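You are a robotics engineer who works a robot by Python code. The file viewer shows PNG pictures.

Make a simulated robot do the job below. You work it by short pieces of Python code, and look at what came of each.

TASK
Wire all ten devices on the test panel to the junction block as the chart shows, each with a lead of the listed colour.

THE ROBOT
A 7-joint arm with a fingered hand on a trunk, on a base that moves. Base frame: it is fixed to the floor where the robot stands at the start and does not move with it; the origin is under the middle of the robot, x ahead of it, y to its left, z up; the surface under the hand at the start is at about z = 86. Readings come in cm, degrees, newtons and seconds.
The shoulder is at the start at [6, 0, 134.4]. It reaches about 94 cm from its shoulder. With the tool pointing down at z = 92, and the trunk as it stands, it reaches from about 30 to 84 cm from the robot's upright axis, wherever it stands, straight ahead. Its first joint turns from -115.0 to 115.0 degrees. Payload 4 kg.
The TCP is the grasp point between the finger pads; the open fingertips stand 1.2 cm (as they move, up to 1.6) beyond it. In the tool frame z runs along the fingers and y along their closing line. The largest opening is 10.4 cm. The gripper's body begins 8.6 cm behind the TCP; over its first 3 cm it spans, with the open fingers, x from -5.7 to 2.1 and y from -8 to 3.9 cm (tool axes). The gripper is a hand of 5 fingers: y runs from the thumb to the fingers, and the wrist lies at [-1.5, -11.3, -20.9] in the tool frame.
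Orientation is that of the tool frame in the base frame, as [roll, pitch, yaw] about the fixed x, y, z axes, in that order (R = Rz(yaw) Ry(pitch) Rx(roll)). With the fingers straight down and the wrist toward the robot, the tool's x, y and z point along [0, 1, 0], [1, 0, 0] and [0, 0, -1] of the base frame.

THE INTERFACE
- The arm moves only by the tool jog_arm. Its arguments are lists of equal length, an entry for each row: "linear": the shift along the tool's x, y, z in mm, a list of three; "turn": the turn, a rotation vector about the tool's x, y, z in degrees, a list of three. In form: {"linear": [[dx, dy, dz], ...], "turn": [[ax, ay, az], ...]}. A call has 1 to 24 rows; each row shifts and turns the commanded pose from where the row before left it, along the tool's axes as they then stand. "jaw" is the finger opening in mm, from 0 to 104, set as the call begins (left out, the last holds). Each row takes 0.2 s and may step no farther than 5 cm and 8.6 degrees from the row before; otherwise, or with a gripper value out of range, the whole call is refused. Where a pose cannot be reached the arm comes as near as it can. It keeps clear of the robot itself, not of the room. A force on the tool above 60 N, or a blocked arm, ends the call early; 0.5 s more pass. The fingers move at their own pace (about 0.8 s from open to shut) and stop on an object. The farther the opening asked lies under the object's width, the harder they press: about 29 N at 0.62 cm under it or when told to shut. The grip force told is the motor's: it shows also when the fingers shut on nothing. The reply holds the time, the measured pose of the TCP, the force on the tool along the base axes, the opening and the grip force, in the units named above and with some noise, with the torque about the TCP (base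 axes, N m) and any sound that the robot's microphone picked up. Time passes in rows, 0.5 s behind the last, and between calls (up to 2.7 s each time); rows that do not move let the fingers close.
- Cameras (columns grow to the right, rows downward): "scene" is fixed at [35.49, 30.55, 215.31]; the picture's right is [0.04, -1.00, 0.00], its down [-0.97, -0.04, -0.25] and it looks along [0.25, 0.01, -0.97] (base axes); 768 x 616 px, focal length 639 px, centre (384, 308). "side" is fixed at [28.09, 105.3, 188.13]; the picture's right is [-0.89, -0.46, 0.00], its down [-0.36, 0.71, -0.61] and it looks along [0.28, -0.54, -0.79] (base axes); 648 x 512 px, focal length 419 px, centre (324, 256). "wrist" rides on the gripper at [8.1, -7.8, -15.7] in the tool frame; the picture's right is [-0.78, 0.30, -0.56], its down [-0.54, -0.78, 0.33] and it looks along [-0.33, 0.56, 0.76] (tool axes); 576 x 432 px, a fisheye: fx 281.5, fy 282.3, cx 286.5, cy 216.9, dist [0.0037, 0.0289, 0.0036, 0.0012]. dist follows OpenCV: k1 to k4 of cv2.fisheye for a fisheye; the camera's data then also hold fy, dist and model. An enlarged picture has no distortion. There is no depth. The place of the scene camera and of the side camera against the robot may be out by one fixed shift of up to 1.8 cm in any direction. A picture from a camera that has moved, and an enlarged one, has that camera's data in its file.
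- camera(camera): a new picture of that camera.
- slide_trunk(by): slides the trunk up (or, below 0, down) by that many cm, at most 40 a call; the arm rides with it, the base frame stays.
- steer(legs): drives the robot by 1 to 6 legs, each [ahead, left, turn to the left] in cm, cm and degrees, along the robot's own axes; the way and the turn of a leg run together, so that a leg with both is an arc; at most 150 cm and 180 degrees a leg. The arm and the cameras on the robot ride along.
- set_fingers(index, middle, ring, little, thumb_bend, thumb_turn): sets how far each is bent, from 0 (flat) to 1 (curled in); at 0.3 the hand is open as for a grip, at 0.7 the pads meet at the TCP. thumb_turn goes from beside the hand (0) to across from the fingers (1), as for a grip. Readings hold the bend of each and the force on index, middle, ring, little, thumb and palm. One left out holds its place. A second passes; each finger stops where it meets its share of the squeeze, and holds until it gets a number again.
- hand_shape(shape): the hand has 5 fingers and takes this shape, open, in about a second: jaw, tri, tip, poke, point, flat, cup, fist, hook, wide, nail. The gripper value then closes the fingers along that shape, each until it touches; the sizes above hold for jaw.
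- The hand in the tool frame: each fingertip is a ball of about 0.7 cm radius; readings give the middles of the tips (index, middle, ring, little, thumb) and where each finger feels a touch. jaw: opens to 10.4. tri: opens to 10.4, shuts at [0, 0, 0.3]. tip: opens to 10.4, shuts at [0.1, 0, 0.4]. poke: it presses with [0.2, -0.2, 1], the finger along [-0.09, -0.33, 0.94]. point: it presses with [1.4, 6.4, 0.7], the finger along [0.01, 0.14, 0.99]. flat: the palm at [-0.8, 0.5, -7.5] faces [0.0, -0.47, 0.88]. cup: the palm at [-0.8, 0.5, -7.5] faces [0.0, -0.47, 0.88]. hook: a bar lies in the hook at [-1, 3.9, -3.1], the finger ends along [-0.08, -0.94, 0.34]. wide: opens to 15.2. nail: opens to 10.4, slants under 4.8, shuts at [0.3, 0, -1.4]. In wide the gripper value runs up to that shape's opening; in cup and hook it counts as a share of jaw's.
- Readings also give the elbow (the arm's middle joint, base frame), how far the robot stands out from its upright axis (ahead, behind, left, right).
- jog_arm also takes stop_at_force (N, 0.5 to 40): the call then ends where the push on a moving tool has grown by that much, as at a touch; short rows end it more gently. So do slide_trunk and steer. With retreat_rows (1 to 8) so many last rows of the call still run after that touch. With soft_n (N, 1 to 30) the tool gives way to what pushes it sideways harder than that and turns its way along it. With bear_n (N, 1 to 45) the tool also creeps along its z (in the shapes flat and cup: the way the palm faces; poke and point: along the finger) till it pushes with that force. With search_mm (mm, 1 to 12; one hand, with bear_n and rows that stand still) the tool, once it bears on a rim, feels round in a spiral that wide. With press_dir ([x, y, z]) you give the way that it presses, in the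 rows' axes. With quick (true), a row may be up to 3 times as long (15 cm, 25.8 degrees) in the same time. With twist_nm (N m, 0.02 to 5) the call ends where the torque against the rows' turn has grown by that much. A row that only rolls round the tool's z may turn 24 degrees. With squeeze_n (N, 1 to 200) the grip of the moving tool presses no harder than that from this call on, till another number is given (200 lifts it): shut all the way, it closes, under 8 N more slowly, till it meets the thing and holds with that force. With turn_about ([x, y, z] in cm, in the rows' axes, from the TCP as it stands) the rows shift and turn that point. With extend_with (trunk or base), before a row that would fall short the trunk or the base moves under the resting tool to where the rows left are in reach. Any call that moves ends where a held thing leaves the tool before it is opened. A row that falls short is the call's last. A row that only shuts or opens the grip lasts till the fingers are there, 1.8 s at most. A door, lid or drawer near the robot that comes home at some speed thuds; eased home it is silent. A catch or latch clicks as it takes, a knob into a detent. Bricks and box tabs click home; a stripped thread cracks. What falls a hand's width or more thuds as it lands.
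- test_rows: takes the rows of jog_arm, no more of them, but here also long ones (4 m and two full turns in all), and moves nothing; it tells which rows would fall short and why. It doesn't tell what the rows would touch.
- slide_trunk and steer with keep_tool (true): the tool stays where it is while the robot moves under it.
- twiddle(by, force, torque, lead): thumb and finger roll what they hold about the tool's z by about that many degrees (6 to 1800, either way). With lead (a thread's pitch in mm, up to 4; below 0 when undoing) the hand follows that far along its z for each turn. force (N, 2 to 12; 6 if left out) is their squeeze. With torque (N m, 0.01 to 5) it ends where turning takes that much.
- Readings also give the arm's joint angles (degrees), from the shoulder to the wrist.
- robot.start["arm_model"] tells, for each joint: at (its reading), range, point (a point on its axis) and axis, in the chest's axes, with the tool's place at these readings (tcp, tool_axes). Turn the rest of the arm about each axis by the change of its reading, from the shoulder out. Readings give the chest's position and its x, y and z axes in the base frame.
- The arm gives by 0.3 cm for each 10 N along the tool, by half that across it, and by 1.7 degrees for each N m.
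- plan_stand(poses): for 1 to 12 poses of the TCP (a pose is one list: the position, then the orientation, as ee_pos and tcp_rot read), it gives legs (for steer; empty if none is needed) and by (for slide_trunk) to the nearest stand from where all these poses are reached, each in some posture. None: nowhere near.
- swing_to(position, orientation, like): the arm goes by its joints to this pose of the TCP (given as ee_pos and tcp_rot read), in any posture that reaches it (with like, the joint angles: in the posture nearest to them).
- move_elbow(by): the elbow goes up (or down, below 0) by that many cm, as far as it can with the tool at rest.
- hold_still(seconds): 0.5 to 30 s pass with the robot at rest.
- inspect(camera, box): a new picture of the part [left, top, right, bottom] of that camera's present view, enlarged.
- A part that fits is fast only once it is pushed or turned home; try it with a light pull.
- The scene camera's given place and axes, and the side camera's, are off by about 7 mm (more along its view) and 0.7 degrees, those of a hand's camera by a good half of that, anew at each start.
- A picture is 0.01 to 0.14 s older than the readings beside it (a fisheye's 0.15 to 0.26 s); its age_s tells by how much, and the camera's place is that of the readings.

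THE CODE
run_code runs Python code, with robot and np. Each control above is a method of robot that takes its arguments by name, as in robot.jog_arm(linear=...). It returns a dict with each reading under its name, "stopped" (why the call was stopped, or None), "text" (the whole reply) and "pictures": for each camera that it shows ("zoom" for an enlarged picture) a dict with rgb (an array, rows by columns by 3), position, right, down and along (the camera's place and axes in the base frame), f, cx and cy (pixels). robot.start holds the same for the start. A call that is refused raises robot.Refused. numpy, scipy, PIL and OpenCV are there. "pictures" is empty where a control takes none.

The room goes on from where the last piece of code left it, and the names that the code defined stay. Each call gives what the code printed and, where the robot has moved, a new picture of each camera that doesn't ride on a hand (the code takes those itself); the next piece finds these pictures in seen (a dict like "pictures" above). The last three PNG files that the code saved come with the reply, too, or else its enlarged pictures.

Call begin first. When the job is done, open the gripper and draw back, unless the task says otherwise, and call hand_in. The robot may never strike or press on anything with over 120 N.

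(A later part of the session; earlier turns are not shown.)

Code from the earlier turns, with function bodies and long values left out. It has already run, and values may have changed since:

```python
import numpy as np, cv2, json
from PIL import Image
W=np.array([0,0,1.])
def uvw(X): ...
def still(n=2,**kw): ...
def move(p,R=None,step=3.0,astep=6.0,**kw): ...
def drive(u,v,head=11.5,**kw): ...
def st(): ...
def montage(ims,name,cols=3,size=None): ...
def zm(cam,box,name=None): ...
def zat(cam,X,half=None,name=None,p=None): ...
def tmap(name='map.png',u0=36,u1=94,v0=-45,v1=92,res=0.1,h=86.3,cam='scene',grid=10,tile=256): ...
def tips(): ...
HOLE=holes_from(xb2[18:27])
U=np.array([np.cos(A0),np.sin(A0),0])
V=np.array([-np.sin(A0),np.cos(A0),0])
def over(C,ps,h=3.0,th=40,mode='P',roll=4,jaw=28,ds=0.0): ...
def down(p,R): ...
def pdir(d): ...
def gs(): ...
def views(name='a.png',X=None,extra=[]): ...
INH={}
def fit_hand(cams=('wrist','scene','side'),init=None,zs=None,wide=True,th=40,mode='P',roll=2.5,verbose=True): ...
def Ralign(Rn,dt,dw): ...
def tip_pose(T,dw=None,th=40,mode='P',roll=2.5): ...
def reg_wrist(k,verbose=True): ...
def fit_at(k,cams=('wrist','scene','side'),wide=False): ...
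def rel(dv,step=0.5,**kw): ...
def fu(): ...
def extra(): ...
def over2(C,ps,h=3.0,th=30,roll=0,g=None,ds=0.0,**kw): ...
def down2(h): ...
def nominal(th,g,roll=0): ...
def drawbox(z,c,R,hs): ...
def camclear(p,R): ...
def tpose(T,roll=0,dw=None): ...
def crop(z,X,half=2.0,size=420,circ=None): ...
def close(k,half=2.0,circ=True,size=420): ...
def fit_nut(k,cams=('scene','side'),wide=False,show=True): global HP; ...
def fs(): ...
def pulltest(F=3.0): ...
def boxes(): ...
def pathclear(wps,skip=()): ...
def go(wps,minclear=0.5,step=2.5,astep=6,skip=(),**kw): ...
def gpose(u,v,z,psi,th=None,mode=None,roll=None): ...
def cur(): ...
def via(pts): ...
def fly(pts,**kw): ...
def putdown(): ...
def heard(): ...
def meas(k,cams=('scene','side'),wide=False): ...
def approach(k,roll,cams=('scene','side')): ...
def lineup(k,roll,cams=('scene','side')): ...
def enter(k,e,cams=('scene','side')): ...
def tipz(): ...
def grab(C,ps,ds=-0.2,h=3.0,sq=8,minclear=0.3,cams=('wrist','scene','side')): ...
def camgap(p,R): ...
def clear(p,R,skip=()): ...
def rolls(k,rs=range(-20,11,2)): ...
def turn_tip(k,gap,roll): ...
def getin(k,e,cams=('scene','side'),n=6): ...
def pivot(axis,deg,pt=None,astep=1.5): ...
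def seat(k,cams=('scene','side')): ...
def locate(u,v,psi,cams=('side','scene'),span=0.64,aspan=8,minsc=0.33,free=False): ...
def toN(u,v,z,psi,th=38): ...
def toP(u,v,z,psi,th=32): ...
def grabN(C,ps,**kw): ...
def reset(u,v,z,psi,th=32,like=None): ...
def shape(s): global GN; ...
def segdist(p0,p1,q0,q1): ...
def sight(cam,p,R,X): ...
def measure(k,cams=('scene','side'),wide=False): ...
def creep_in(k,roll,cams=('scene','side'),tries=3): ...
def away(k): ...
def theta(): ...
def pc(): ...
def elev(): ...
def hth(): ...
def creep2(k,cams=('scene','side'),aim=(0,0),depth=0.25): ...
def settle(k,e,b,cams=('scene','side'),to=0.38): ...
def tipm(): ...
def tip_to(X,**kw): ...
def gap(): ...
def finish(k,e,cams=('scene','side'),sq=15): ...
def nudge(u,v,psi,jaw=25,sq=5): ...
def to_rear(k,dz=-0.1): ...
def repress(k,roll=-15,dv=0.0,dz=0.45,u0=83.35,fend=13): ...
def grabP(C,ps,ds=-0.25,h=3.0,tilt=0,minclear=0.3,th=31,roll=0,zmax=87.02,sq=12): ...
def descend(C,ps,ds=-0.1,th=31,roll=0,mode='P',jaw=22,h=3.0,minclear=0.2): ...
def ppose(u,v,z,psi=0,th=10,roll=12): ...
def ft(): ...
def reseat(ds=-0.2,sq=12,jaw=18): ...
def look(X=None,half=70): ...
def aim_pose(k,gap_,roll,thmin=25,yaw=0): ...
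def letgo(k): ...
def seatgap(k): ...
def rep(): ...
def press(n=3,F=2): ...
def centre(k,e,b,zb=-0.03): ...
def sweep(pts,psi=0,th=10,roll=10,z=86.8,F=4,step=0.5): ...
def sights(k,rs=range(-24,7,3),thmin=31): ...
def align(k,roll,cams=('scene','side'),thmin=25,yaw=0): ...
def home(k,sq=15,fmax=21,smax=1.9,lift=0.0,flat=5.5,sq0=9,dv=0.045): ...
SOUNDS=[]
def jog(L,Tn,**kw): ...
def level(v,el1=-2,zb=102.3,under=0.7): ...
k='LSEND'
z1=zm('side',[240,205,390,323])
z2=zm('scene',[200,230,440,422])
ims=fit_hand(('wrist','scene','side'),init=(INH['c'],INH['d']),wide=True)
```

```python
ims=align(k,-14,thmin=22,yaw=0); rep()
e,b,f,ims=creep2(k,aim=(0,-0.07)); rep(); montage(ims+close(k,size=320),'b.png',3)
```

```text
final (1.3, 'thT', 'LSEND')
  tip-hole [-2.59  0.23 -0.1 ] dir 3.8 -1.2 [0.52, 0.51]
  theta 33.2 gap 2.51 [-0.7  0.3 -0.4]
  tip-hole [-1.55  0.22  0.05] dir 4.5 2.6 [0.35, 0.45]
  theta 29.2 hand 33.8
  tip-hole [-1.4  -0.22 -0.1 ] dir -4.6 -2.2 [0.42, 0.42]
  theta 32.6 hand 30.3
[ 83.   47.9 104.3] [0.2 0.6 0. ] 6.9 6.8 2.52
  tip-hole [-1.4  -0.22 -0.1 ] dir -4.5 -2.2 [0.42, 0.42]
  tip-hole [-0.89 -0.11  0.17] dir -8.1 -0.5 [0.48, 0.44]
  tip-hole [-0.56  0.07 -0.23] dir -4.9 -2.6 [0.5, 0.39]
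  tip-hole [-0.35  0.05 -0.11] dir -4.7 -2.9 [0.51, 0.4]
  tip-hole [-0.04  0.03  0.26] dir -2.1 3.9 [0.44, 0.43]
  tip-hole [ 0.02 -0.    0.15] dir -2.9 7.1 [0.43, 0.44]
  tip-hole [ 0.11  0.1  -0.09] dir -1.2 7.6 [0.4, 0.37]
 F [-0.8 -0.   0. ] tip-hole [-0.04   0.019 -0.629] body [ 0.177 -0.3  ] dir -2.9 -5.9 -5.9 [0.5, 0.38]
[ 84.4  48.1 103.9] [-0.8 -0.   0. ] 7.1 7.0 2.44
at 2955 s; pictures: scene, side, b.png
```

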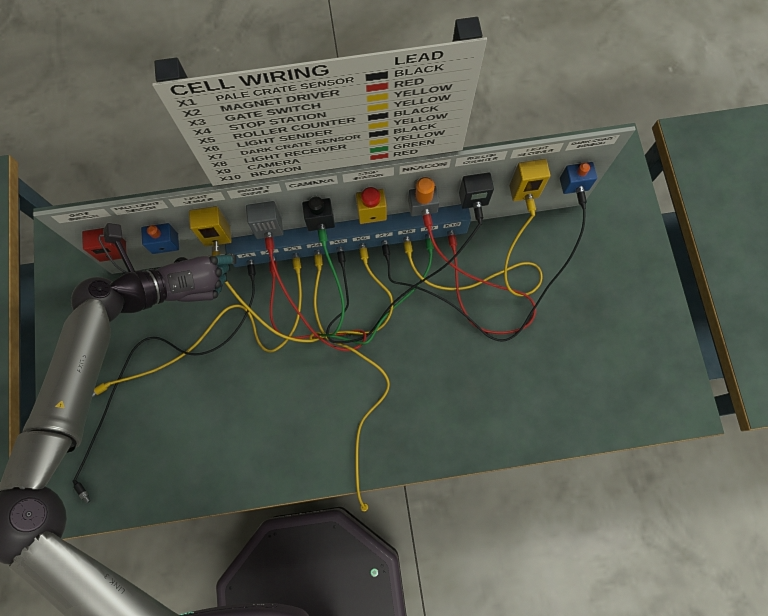

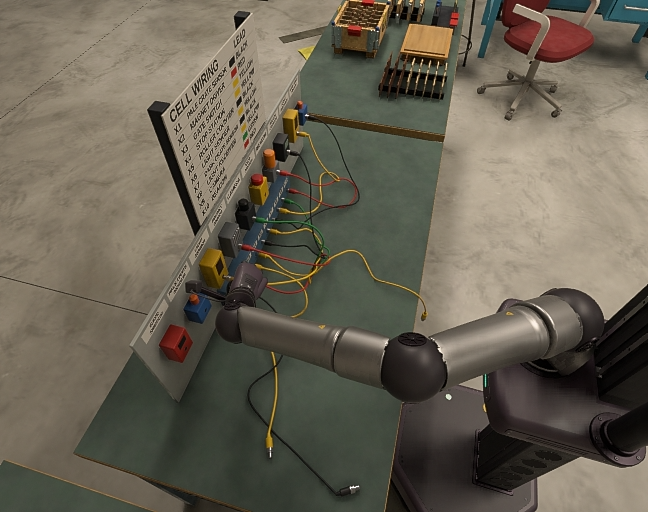

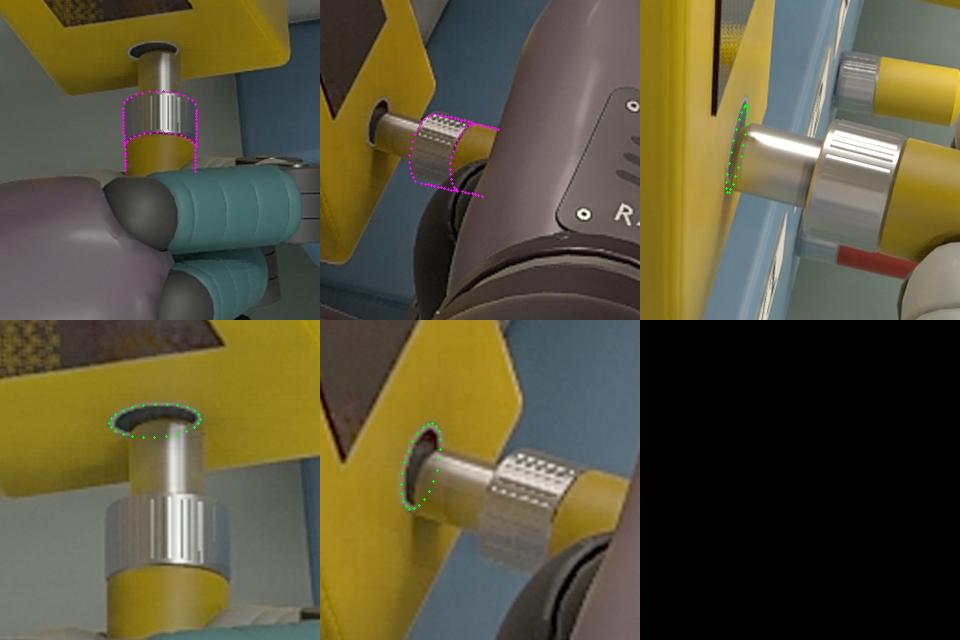

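```python
rel(-U*0.9,step=0.15); rel(W*0.35,step=0.15); still(3); rep()
e,d,ims=measure(k,('scene','side'),wide=True)
e2,b,ims2=fit_nut(k,wide=True)
ims3=fit_hand(('wrist','scene','side'),init=(INH['c'],INH['d']),wide=True)
montage(ims+ims2+ims3+close(k,size=320),'a.png',4)
```

```text
[ 83.3  48.  104.3] [ 0.2 -0.3 -0.2] 6.6 6.5 2.46
  tip-hole [-0.94 -0.25 -0.06] dir -7.1 -0.9 [0.45, 0.43]
tip-hole [-0.945 -0.265 -0.112] body [ 0.154 -0.001] dir -7.6 -2.0 -2.0 [0.49, 0.4]
in hand c [ 0.394 -0.235 -1.05 ] d [ 0.862 -0.039  0.505] tip [ 86.852  47.733 104.052] psi -6.9 el 0.7 [0.53, 0.43, 0.43]
at 2959 s; pictures: scene, side, a.png
```

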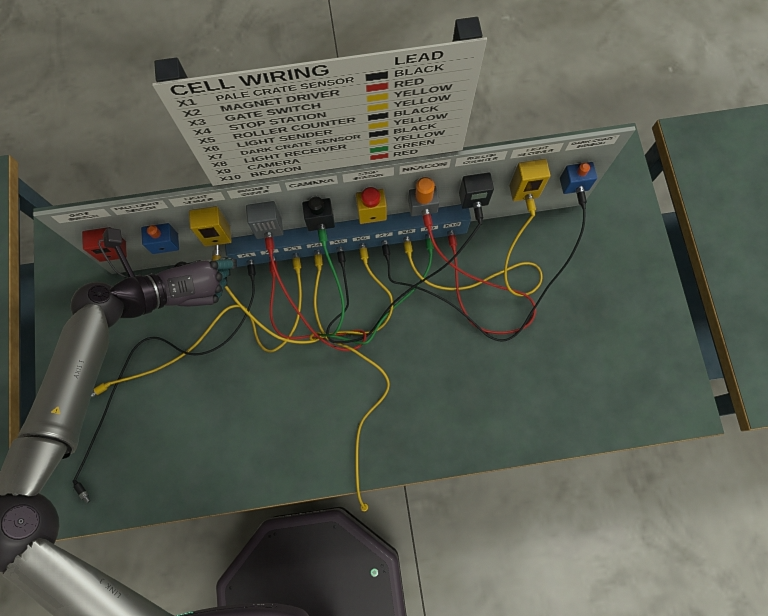

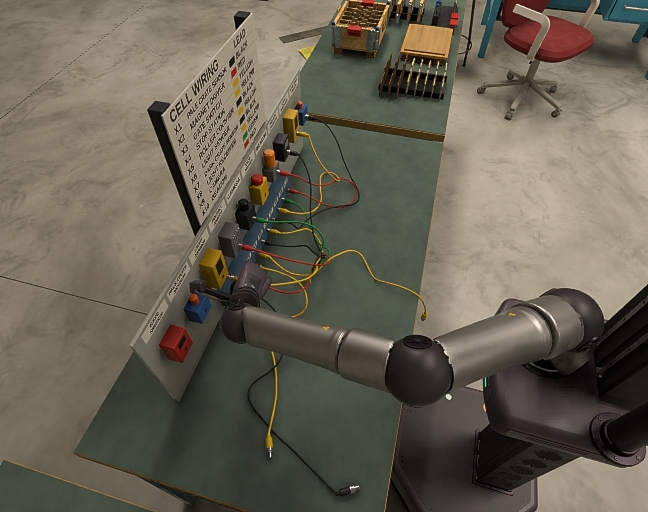

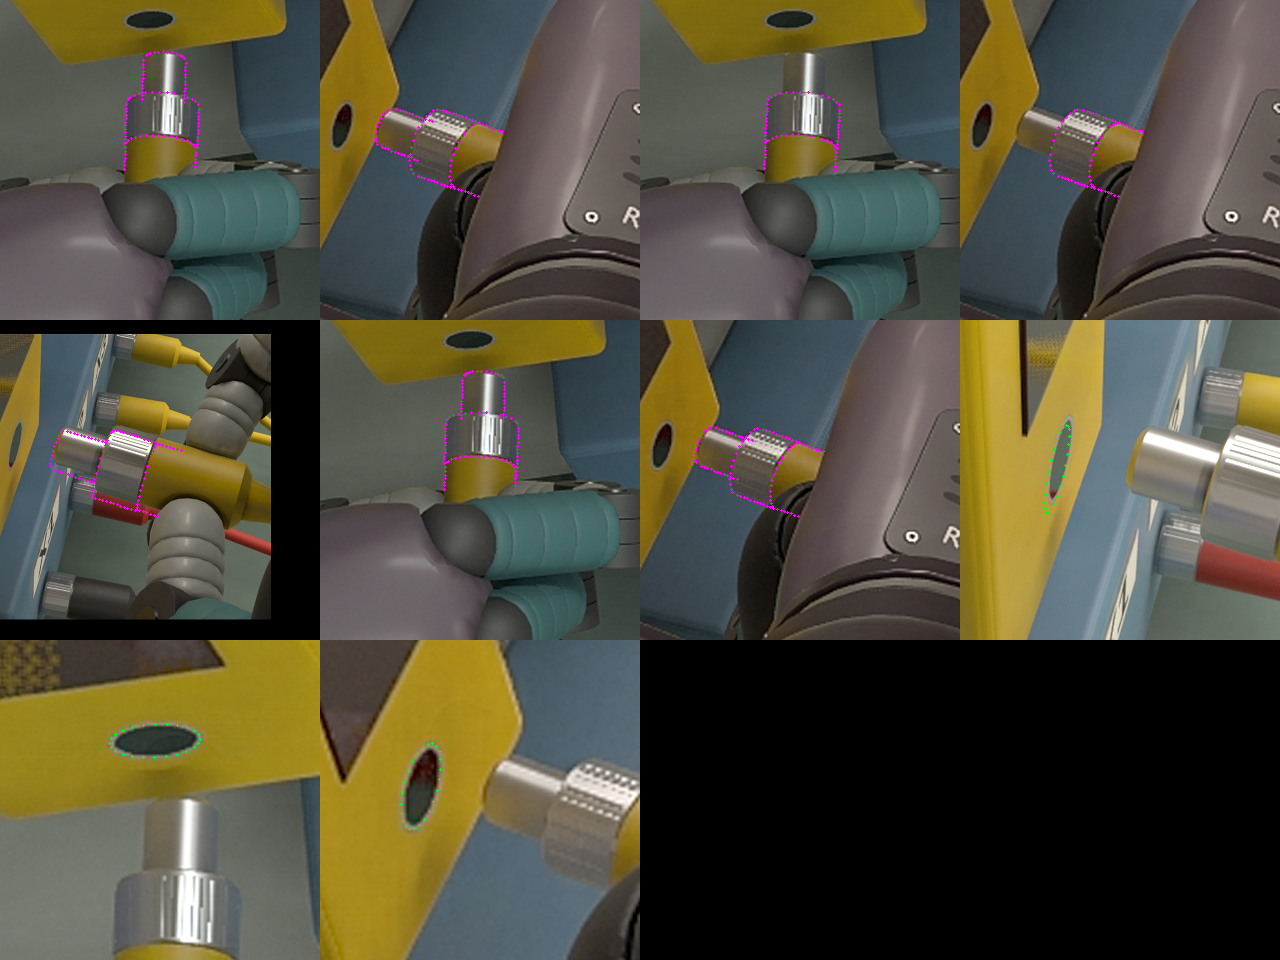

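```python
(p,R),el=aim_pose(k,1.0,-14,22,0); move(p,R,step=0.3,astep=1.2); still(3)
e,b,ims2=fit_nut(k,wide=True); e_,d,ims=measure(k,('scene','side'),wide=True)
e=(e+np.array(e_))/2; A=np.array([0,0,-0.07])
rel(U*(-0.45-e[0])-V*e[1]-W*(e[2]-A[2]),step=0.1); still(3)
e,b,ims3=fit_nut(k,wide=True)
montage(ims+ims2+ims3+close(k,size=320),'a.png',3)
```

```text
tip-hole [-0.95   0.063 -0.139] body [0.015 0.121] dir 0.9 -4.7 -4.7 [0.47, 0.48]
  tip-hole [-0.92  0.05 -0.06] dir 0.5 -2.1 [0.43, 0.47]
tip-hole [-0.522  0.145 -0.221] body [-0.03   0.153] dir 3.2 -6.7 -6.7 [0.48, 0.44]
at 2963 s; pictures: scene, side, a.png
```

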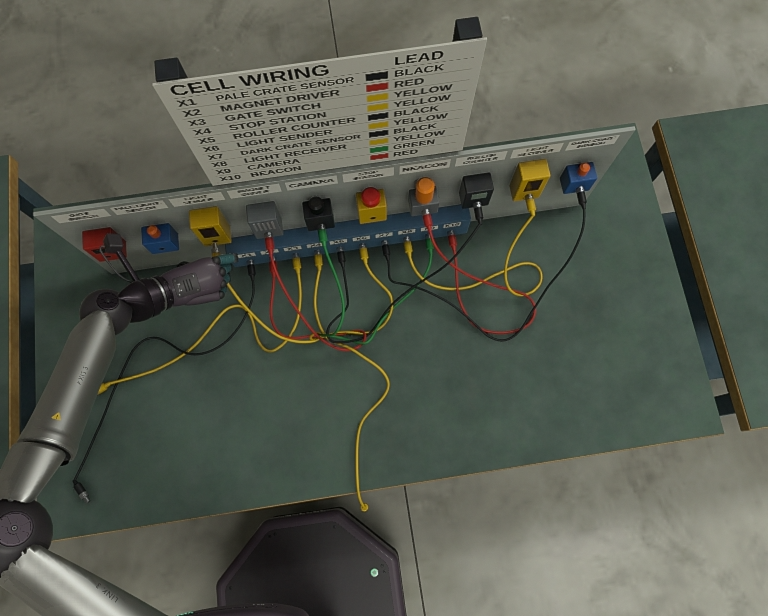

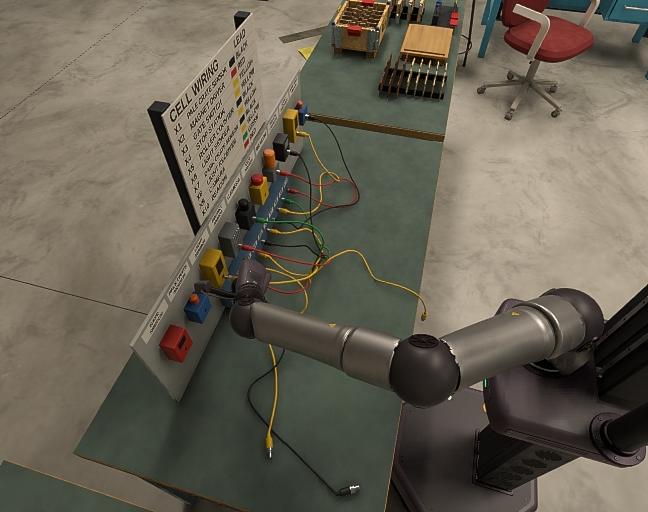

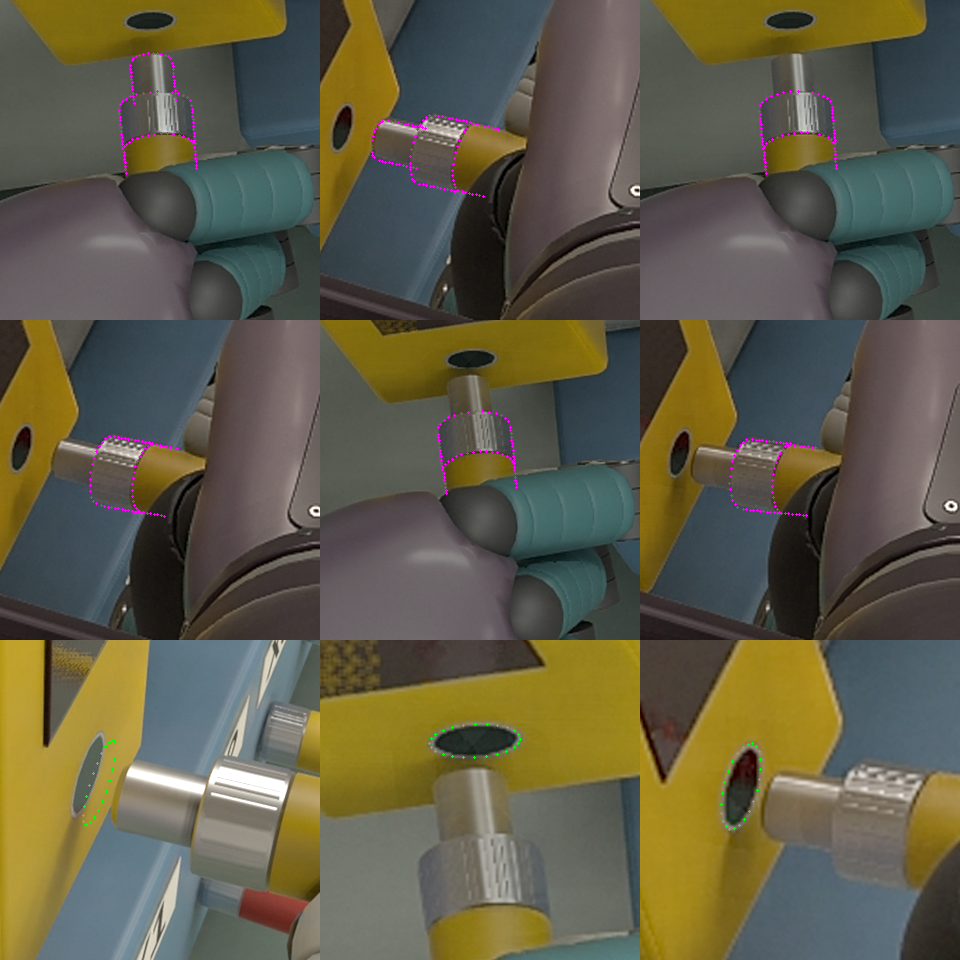

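```python
rel(U*0.2-V*0.11+W*0.05,step=0.06); still(3); ims0=close(k,size=320)
rel(U*0.52,step=0.06); still(4); fs()
e,b,ims3=fit_nut(k,wide=True)
montage(ims0+close(k,size=320)+ims3,'a.png',3)
```

```text
F [-5.147 -0.287 -0.37 ] ff 12.6 12.4 0.0 shear -0.00 0.58 tcp [ 85.123  47.195 103.24 ] []
tip-hole [-0.003 -0.108 -0.071] body [-0.281  0.145] dir 3.1 -3.9 -3.9 [0.42, 0.43]
at 2968 s; pictures: scene, side, a.png
```

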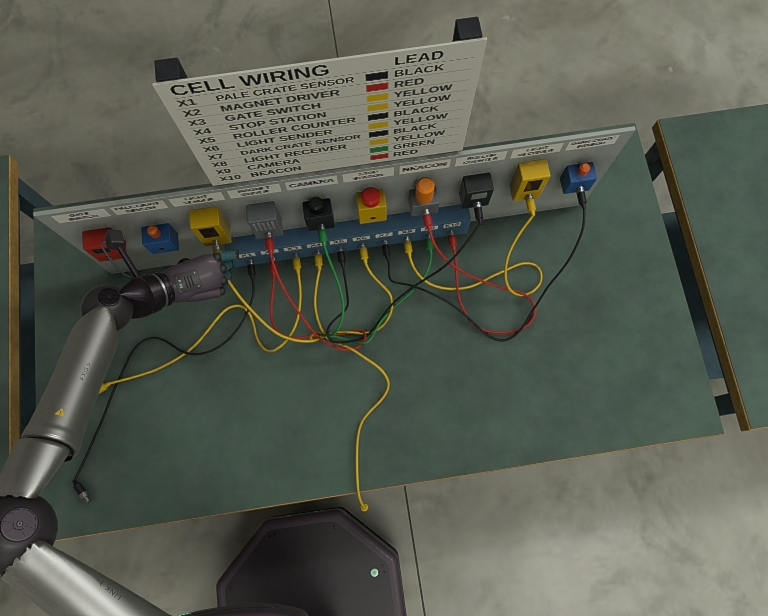

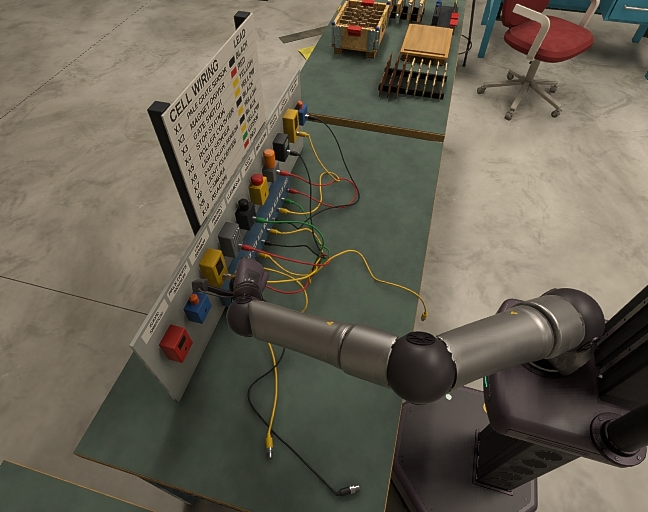

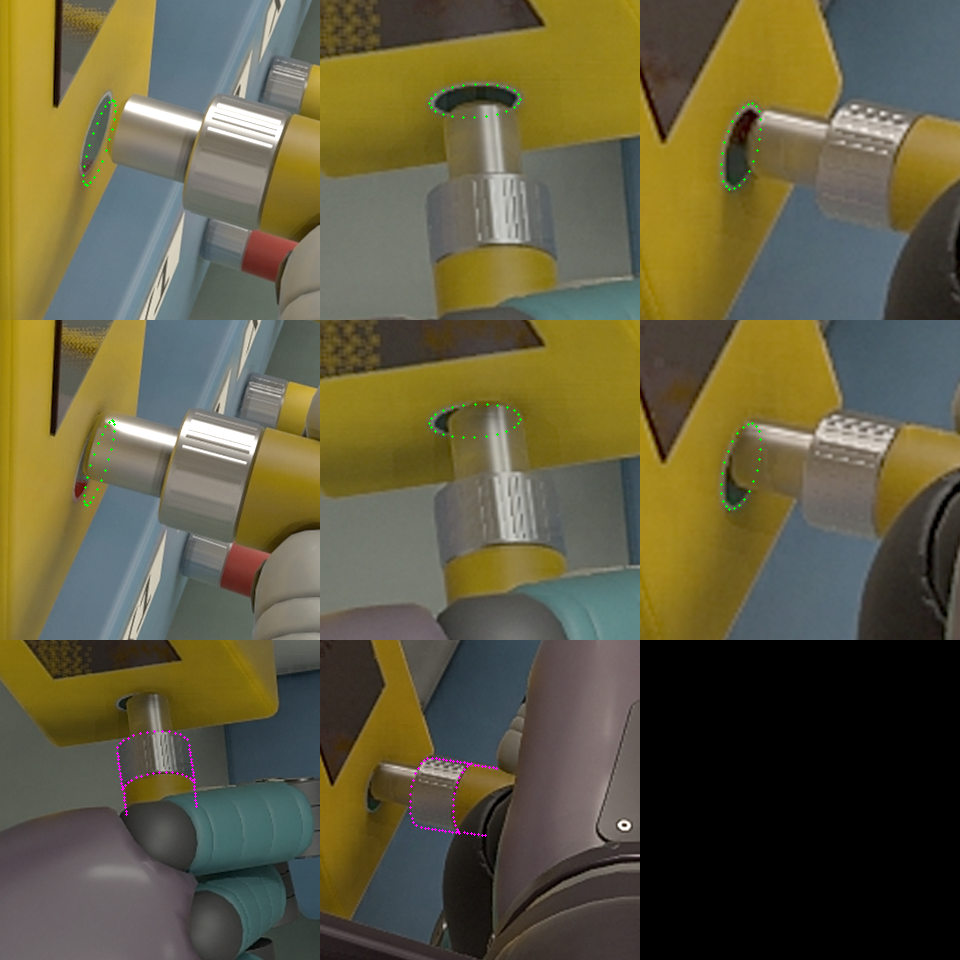

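```python
rel(-U*0.45,step=0.08); rel(V*0.14,step=0.05); still(3); ims0=close(k,size=320); e,b,_=fit_nut(k,wide=True); fs()
rel(U*0.45,step=0.06); still(4); fs()
e,b,ims3=fit_nut(k,wide=True)
montage(ims0+close(k,size=320)+ims3,'a.png',3)
```

```text
tip-hole [-0.154  0.039 -0.011] body [0.004 0.255] dir 0.6 -4.8 -4.8 [0.47, 0.46]
F [ 0.022  0.006 -0.16 ] ff 6.9 6.6 0.0 shear 0.06 0.49 tcp [ 84.682  47.429 103.29 ] []
F [-1.842 -0.26  -0.23 ] ff 6.4 6.4 0.1 shear -0.02 0.54 tcp [ 85.184  47.539 103.31 ] []
tip-hole [ 0.193  0.024 -0.255] body [0.015 0.225] dir 0.2 -8.6 -8.7 [0.48, 0.43]
at 2975 s; pictures: scene, side, a.png
```

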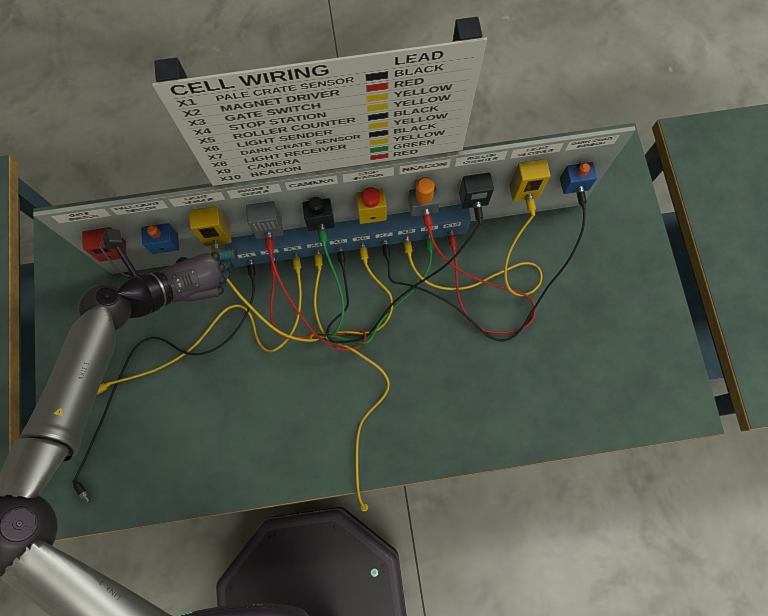

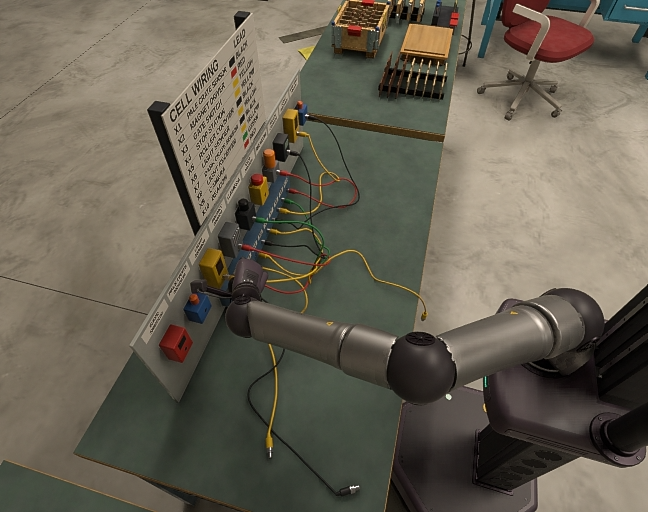

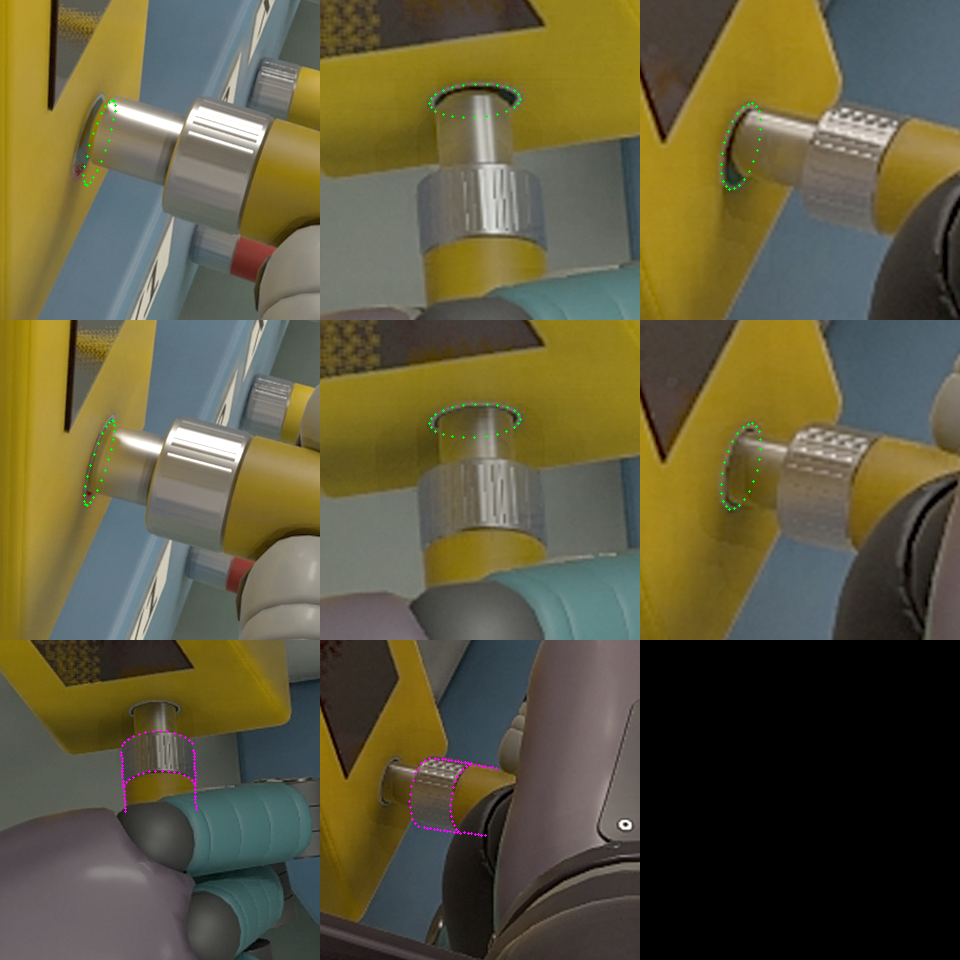

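```python
rel(U*0.1-W*0.13,step=0.05); still(3); fs()
sn=home(k,sq=15,sq0=14,fmax=19,smax=1.15); print('snap',sn,tipm())
ims2=seat(k)
w=zat('wrist',HOLE[k]-U*2,half=60)['rgb']
montage([cv2.resize(w,(426,320))]+ims2+close(k,size=320),'a.png',3)
```

```text
F [-2.446 -0.758  0.5  ] ff 12.6 11.5 0.1 shear 0.03 0.45 tcp [ 85.37  47.45 103.09] []
  push -4.7/-0.1/0.5(2.36) -4.8/-0.0/0.3(2.36) -6.0/0.3/0.1(2.33) -9.3/-0.4/-0.2(2.34) -11.3/0.1/0.0(2.40) -11.6/-0.6/0.2(2.40) -11.9/-0.8/-0.3(2.40) -11.8/-1.0/-0.1(2.40)
F [-11.791  -1.049  -0.08 ] ff 14.8 13.4 0.0 shear 0.12 0.39 tcp [ 86.047  47.462 103.09 ] []
snap False [ 85.488  47.96  104.478]
  seat LSEND gap 0.44 score 0.22
at 2989 s; pictures: scene, side, a.png
```

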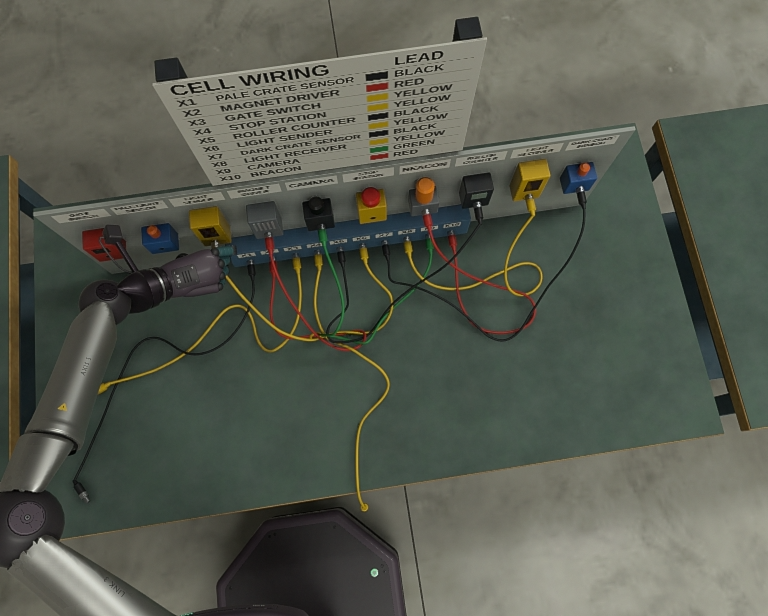

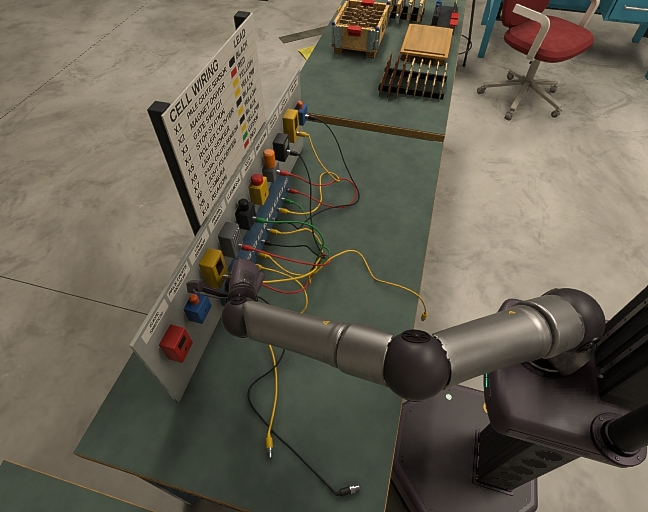

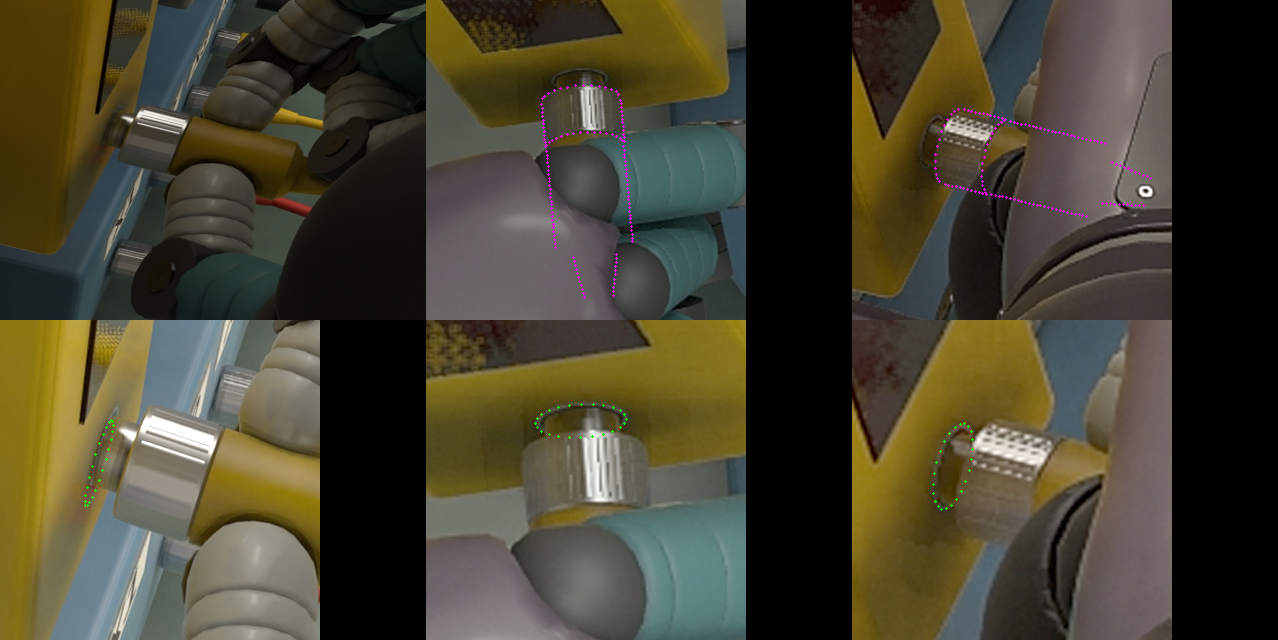

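```python
def rear2(k,back=0.35):
    rel(-U*back,step=0.08); still(3); fs()
    still(4,jaw=19,squeeze_n=8); fs()
    h=uvw(HOLE[k])
    tip_to([84.6,h[1],h[2]+0.1],step=0.3); tip_to([83.3,h[1],h[2]-0.2],step=0.3); still(2); print(tips()[[0,4]].round(2)); fs()
    g,ims=seatgap(k)
    return g,ims+[cv2.resize(zat('wrist',HOLE[k]-U*3,half=60)['rgb'],(426,320))]
g,ims=rear2(k); montage(ims+close(k,size=320),'a.png',3)
```

```text
F [-4.752 -2.514 -0.12 ] ff 14.8 11.9 0.1 shear 0.05 0.35 tcp [ 85.907  47.675 102.94 ] []
F [-0.369 -0.301 -0.05 ] ff 0.0 0.1 0.0 shear 0.04 0.66 tcp [ 85.876  47.671 102.94 ] []
[[ 83.24  45.99 104.12]
 [ 83.19  49.39 103.46]]
F [0.289 0.062 0.2  ] ff 0.1 0.0 0.0 shear 0.05 0.66 tcp [ 83.71   47.325 102.43 ] []
  seat LSEND gap 0.42 score 0.31
at 2997 s; pictures: scene, side, a.png
```

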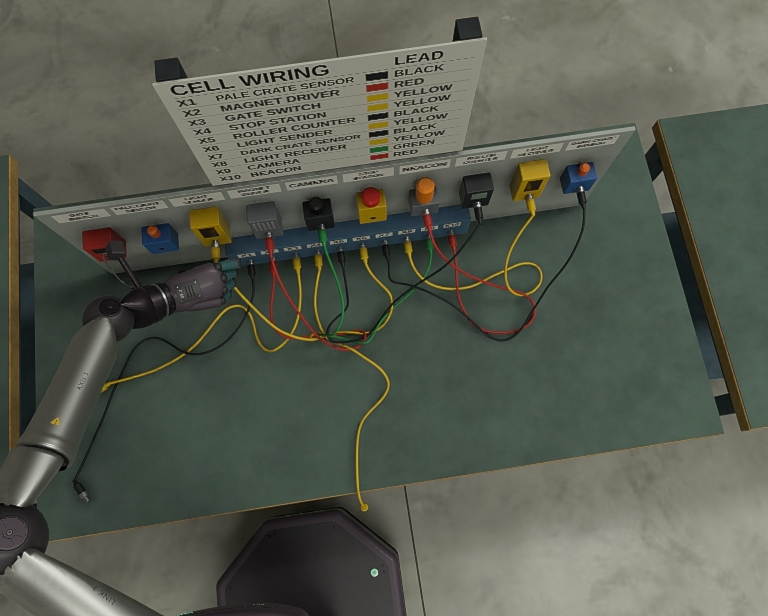

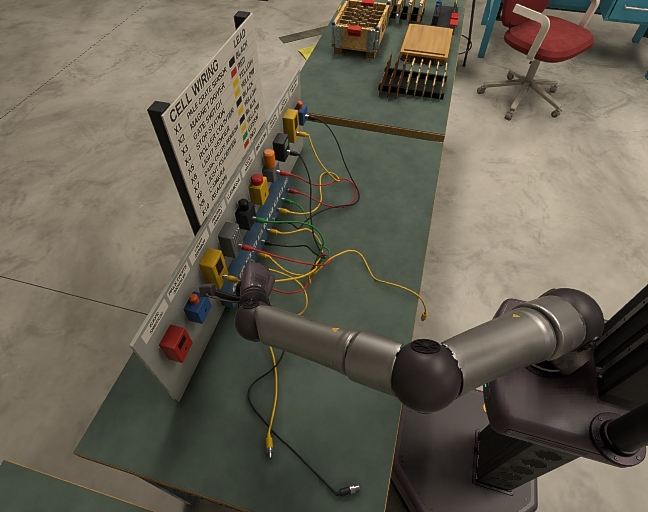

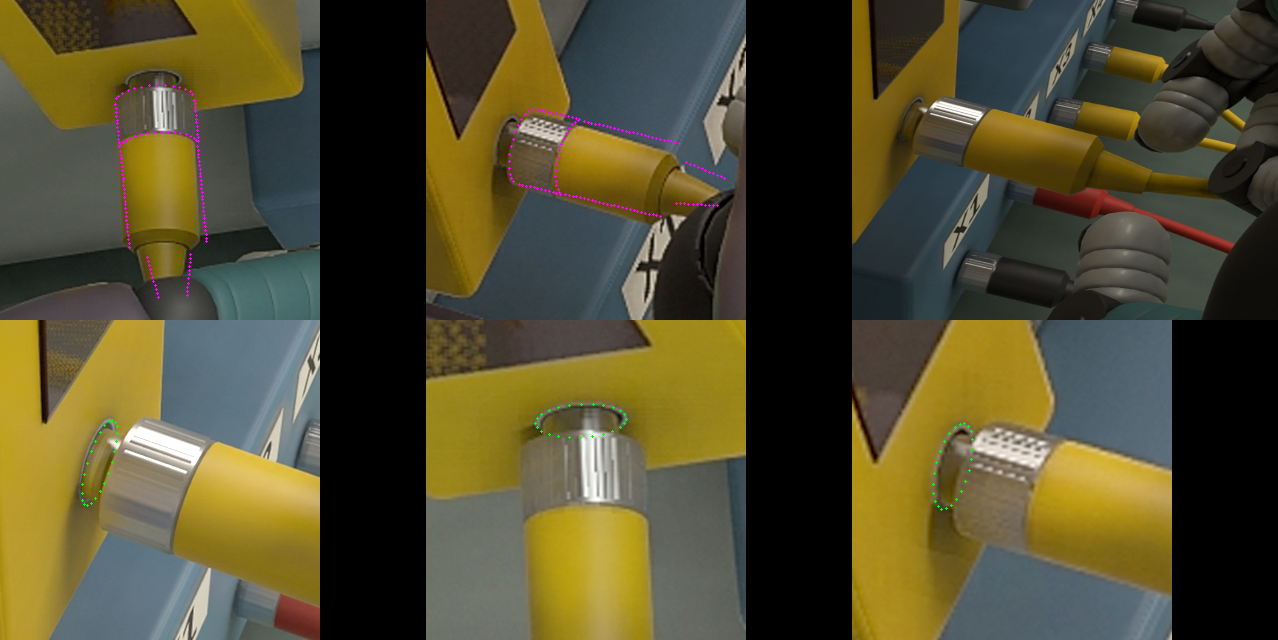

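```python
def push_rear(k,g,dv=0.0,dz=-0.25,lift=0.15):
    h=uvw(HOLE[k])
    tip_to([83.85-g,h[1]+dv,h[2]+dz],step=0.1); still(6,jaw=0,squeeze_n=7); fs(); print(tips()[[0,4]].round(2),gap())
    n0=len(SOUNDS); sn=home(k,sq=11,sq0=8,smax=1.6,fmax=21,lift=lift); print('snap',sn,tipm())
    if sn:
        for i in range(4):
            if fu()[0]<-15.5: break
            rel(U*0.13+V*0.03,step=0.05); still(3); fs()
    g,ims2=seatgap(k)
    w=zat('wrist',HOLE[k]-U*2,half=60)['rgb']
    montage([cv2.resize(w,(426,320))]+ims2+close(k,size=320),'a.png',3); return sn,g
sn,g=push_rear(k,g,dv=0.03,dz=-0.28)
```

```text
F [-0.692 -0.918  0.04 ] ff 0.1 0.1 0.1 shear 0.24 0.18 tcp [ 83.674  47.741 102.22 ] []
[[ 83.33  47.55 103.63]
 [ 83.09  49.17 103.45]] 1.6417064292984906
  [sound] heard: snap
   ['heard: snap'] at 1.65
  push -6.2/-1.9/-0.5(1.37) -6.9/-1.6/-0.6(1.37) -8.4/-1.7/-0.3(1.44) -11.8/-1.9/-0.8(1.44) -13.8/-3.1/-0.6(1.37) -16.3/-3.4/-1.4(1.21) -16.5/-2.5/-0.9(1.15) -19.3/-2.2/-1.6(1.15) -19.6/-2.8/-1.3(1.15) -20.0/-3.0/0.3(1.15) -20.5/-3.6/-0.1(1.15)
F [-20.493  -3.6    -0.05 ] ff 19.3 0.1 0.0 shear 0.32 0.15 tcp [ 84.587  47.664 102.27 ] []
snap True [ 83.959  48.226 103.723]
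  seat LSEND gap -0.00 score 0.22
at 3018 s; pictures: scene, side, a.png
```

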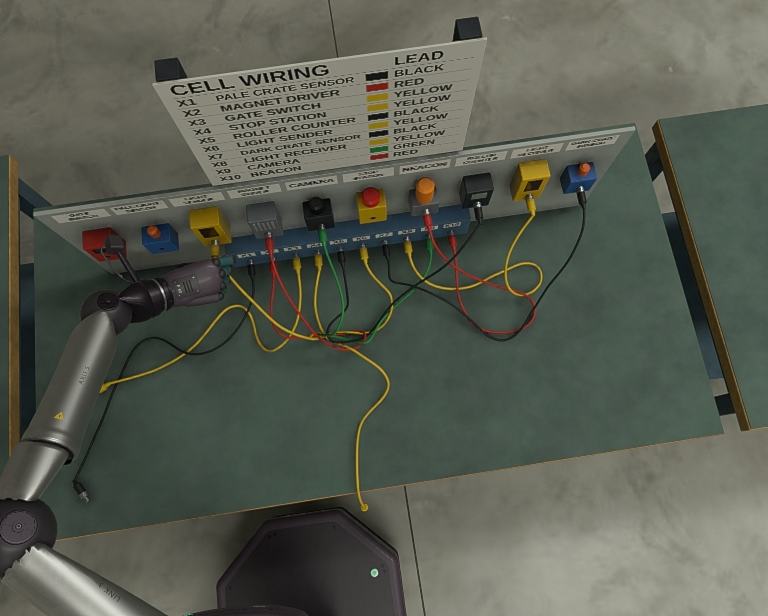

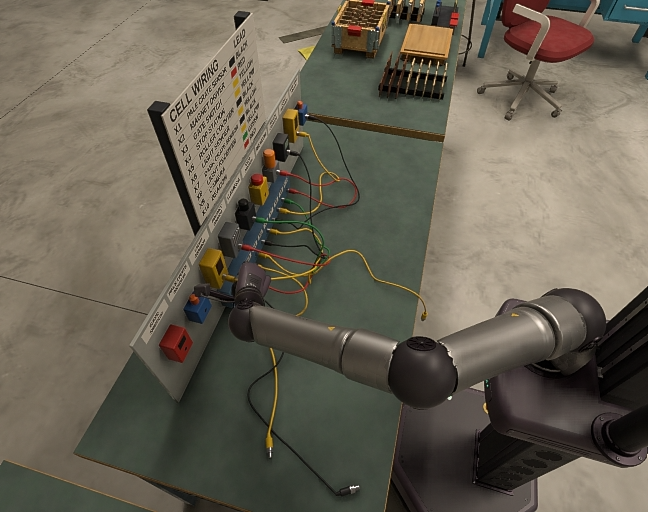

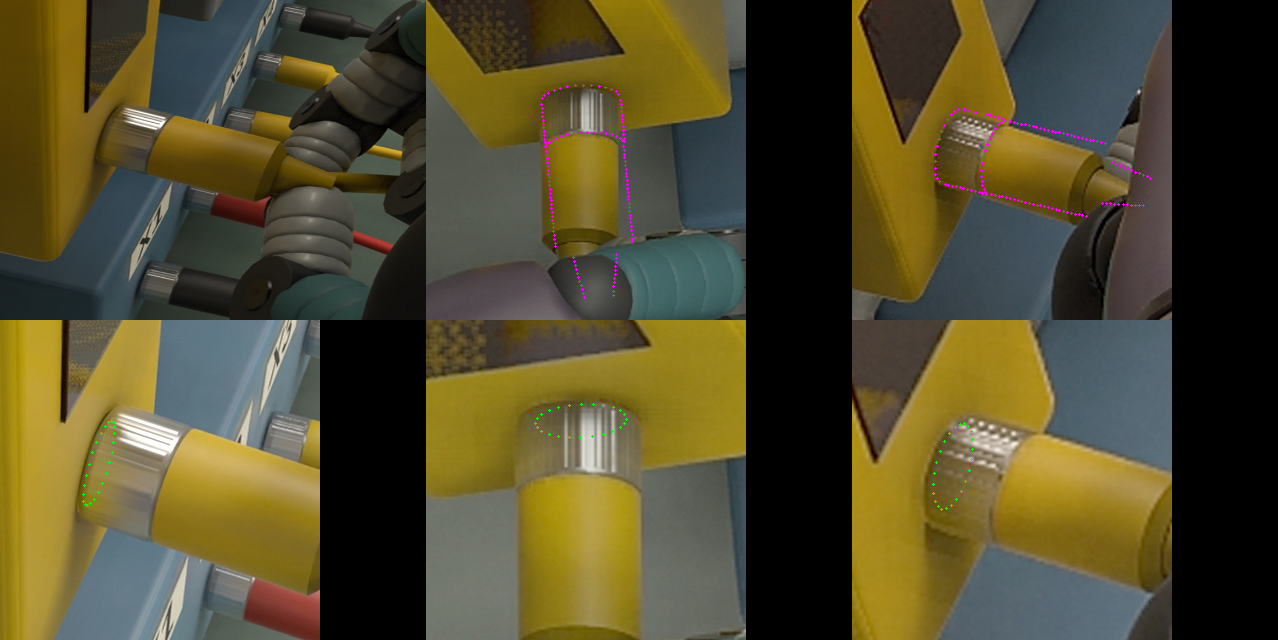

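```python
rel(-V*0.3-U*0.1,step=0.06); still(3); fs(); rel(-U*0.6-V*0.05,step=0.12); still(2); fs(); away(k); g_,ims=seatgap(k); seatgap('MAGNET')
fly([(68,54,110,30),(60,70,110,80)],step=2.5); st()
m=tmap('a.png',30,92,0,90,0.06)
z1=zm('side',[330,230,450,340]); Image.fromarray(z1['rgb']).save('b.png')
```

```text
F [-19.062  -3.101  -0.62 ] ff 16.9 0.0 0.0 shear 0.32 0.16 tcp [ 84.611  47.485 102.27 ] []
F [-7.862 -1.459 -0.3  ] ff 7.3 0.0 0.0 shear 0.36 0.15 tcp [ 84.447  47.478 102.34 ] []
  seat LSEND gap -0.02 score 0.55
  seat MAGNET gap 0.02 score 0.52
tcp [ 60.136  70.689 108.62 ] rot [179.9, -31.1, 91.8] q [-41.6, 19.5, -23.1, 122.5, -49.1, -12.3, 95.2] F [-0.1, 0.3, 0.5] w 2.62 base (array([ 9.644, 49.279]), 10.9) elb [ 24.701  56.941 152.58 ]
at 3032 s; pictures: scene, side, a.png, b.png
```

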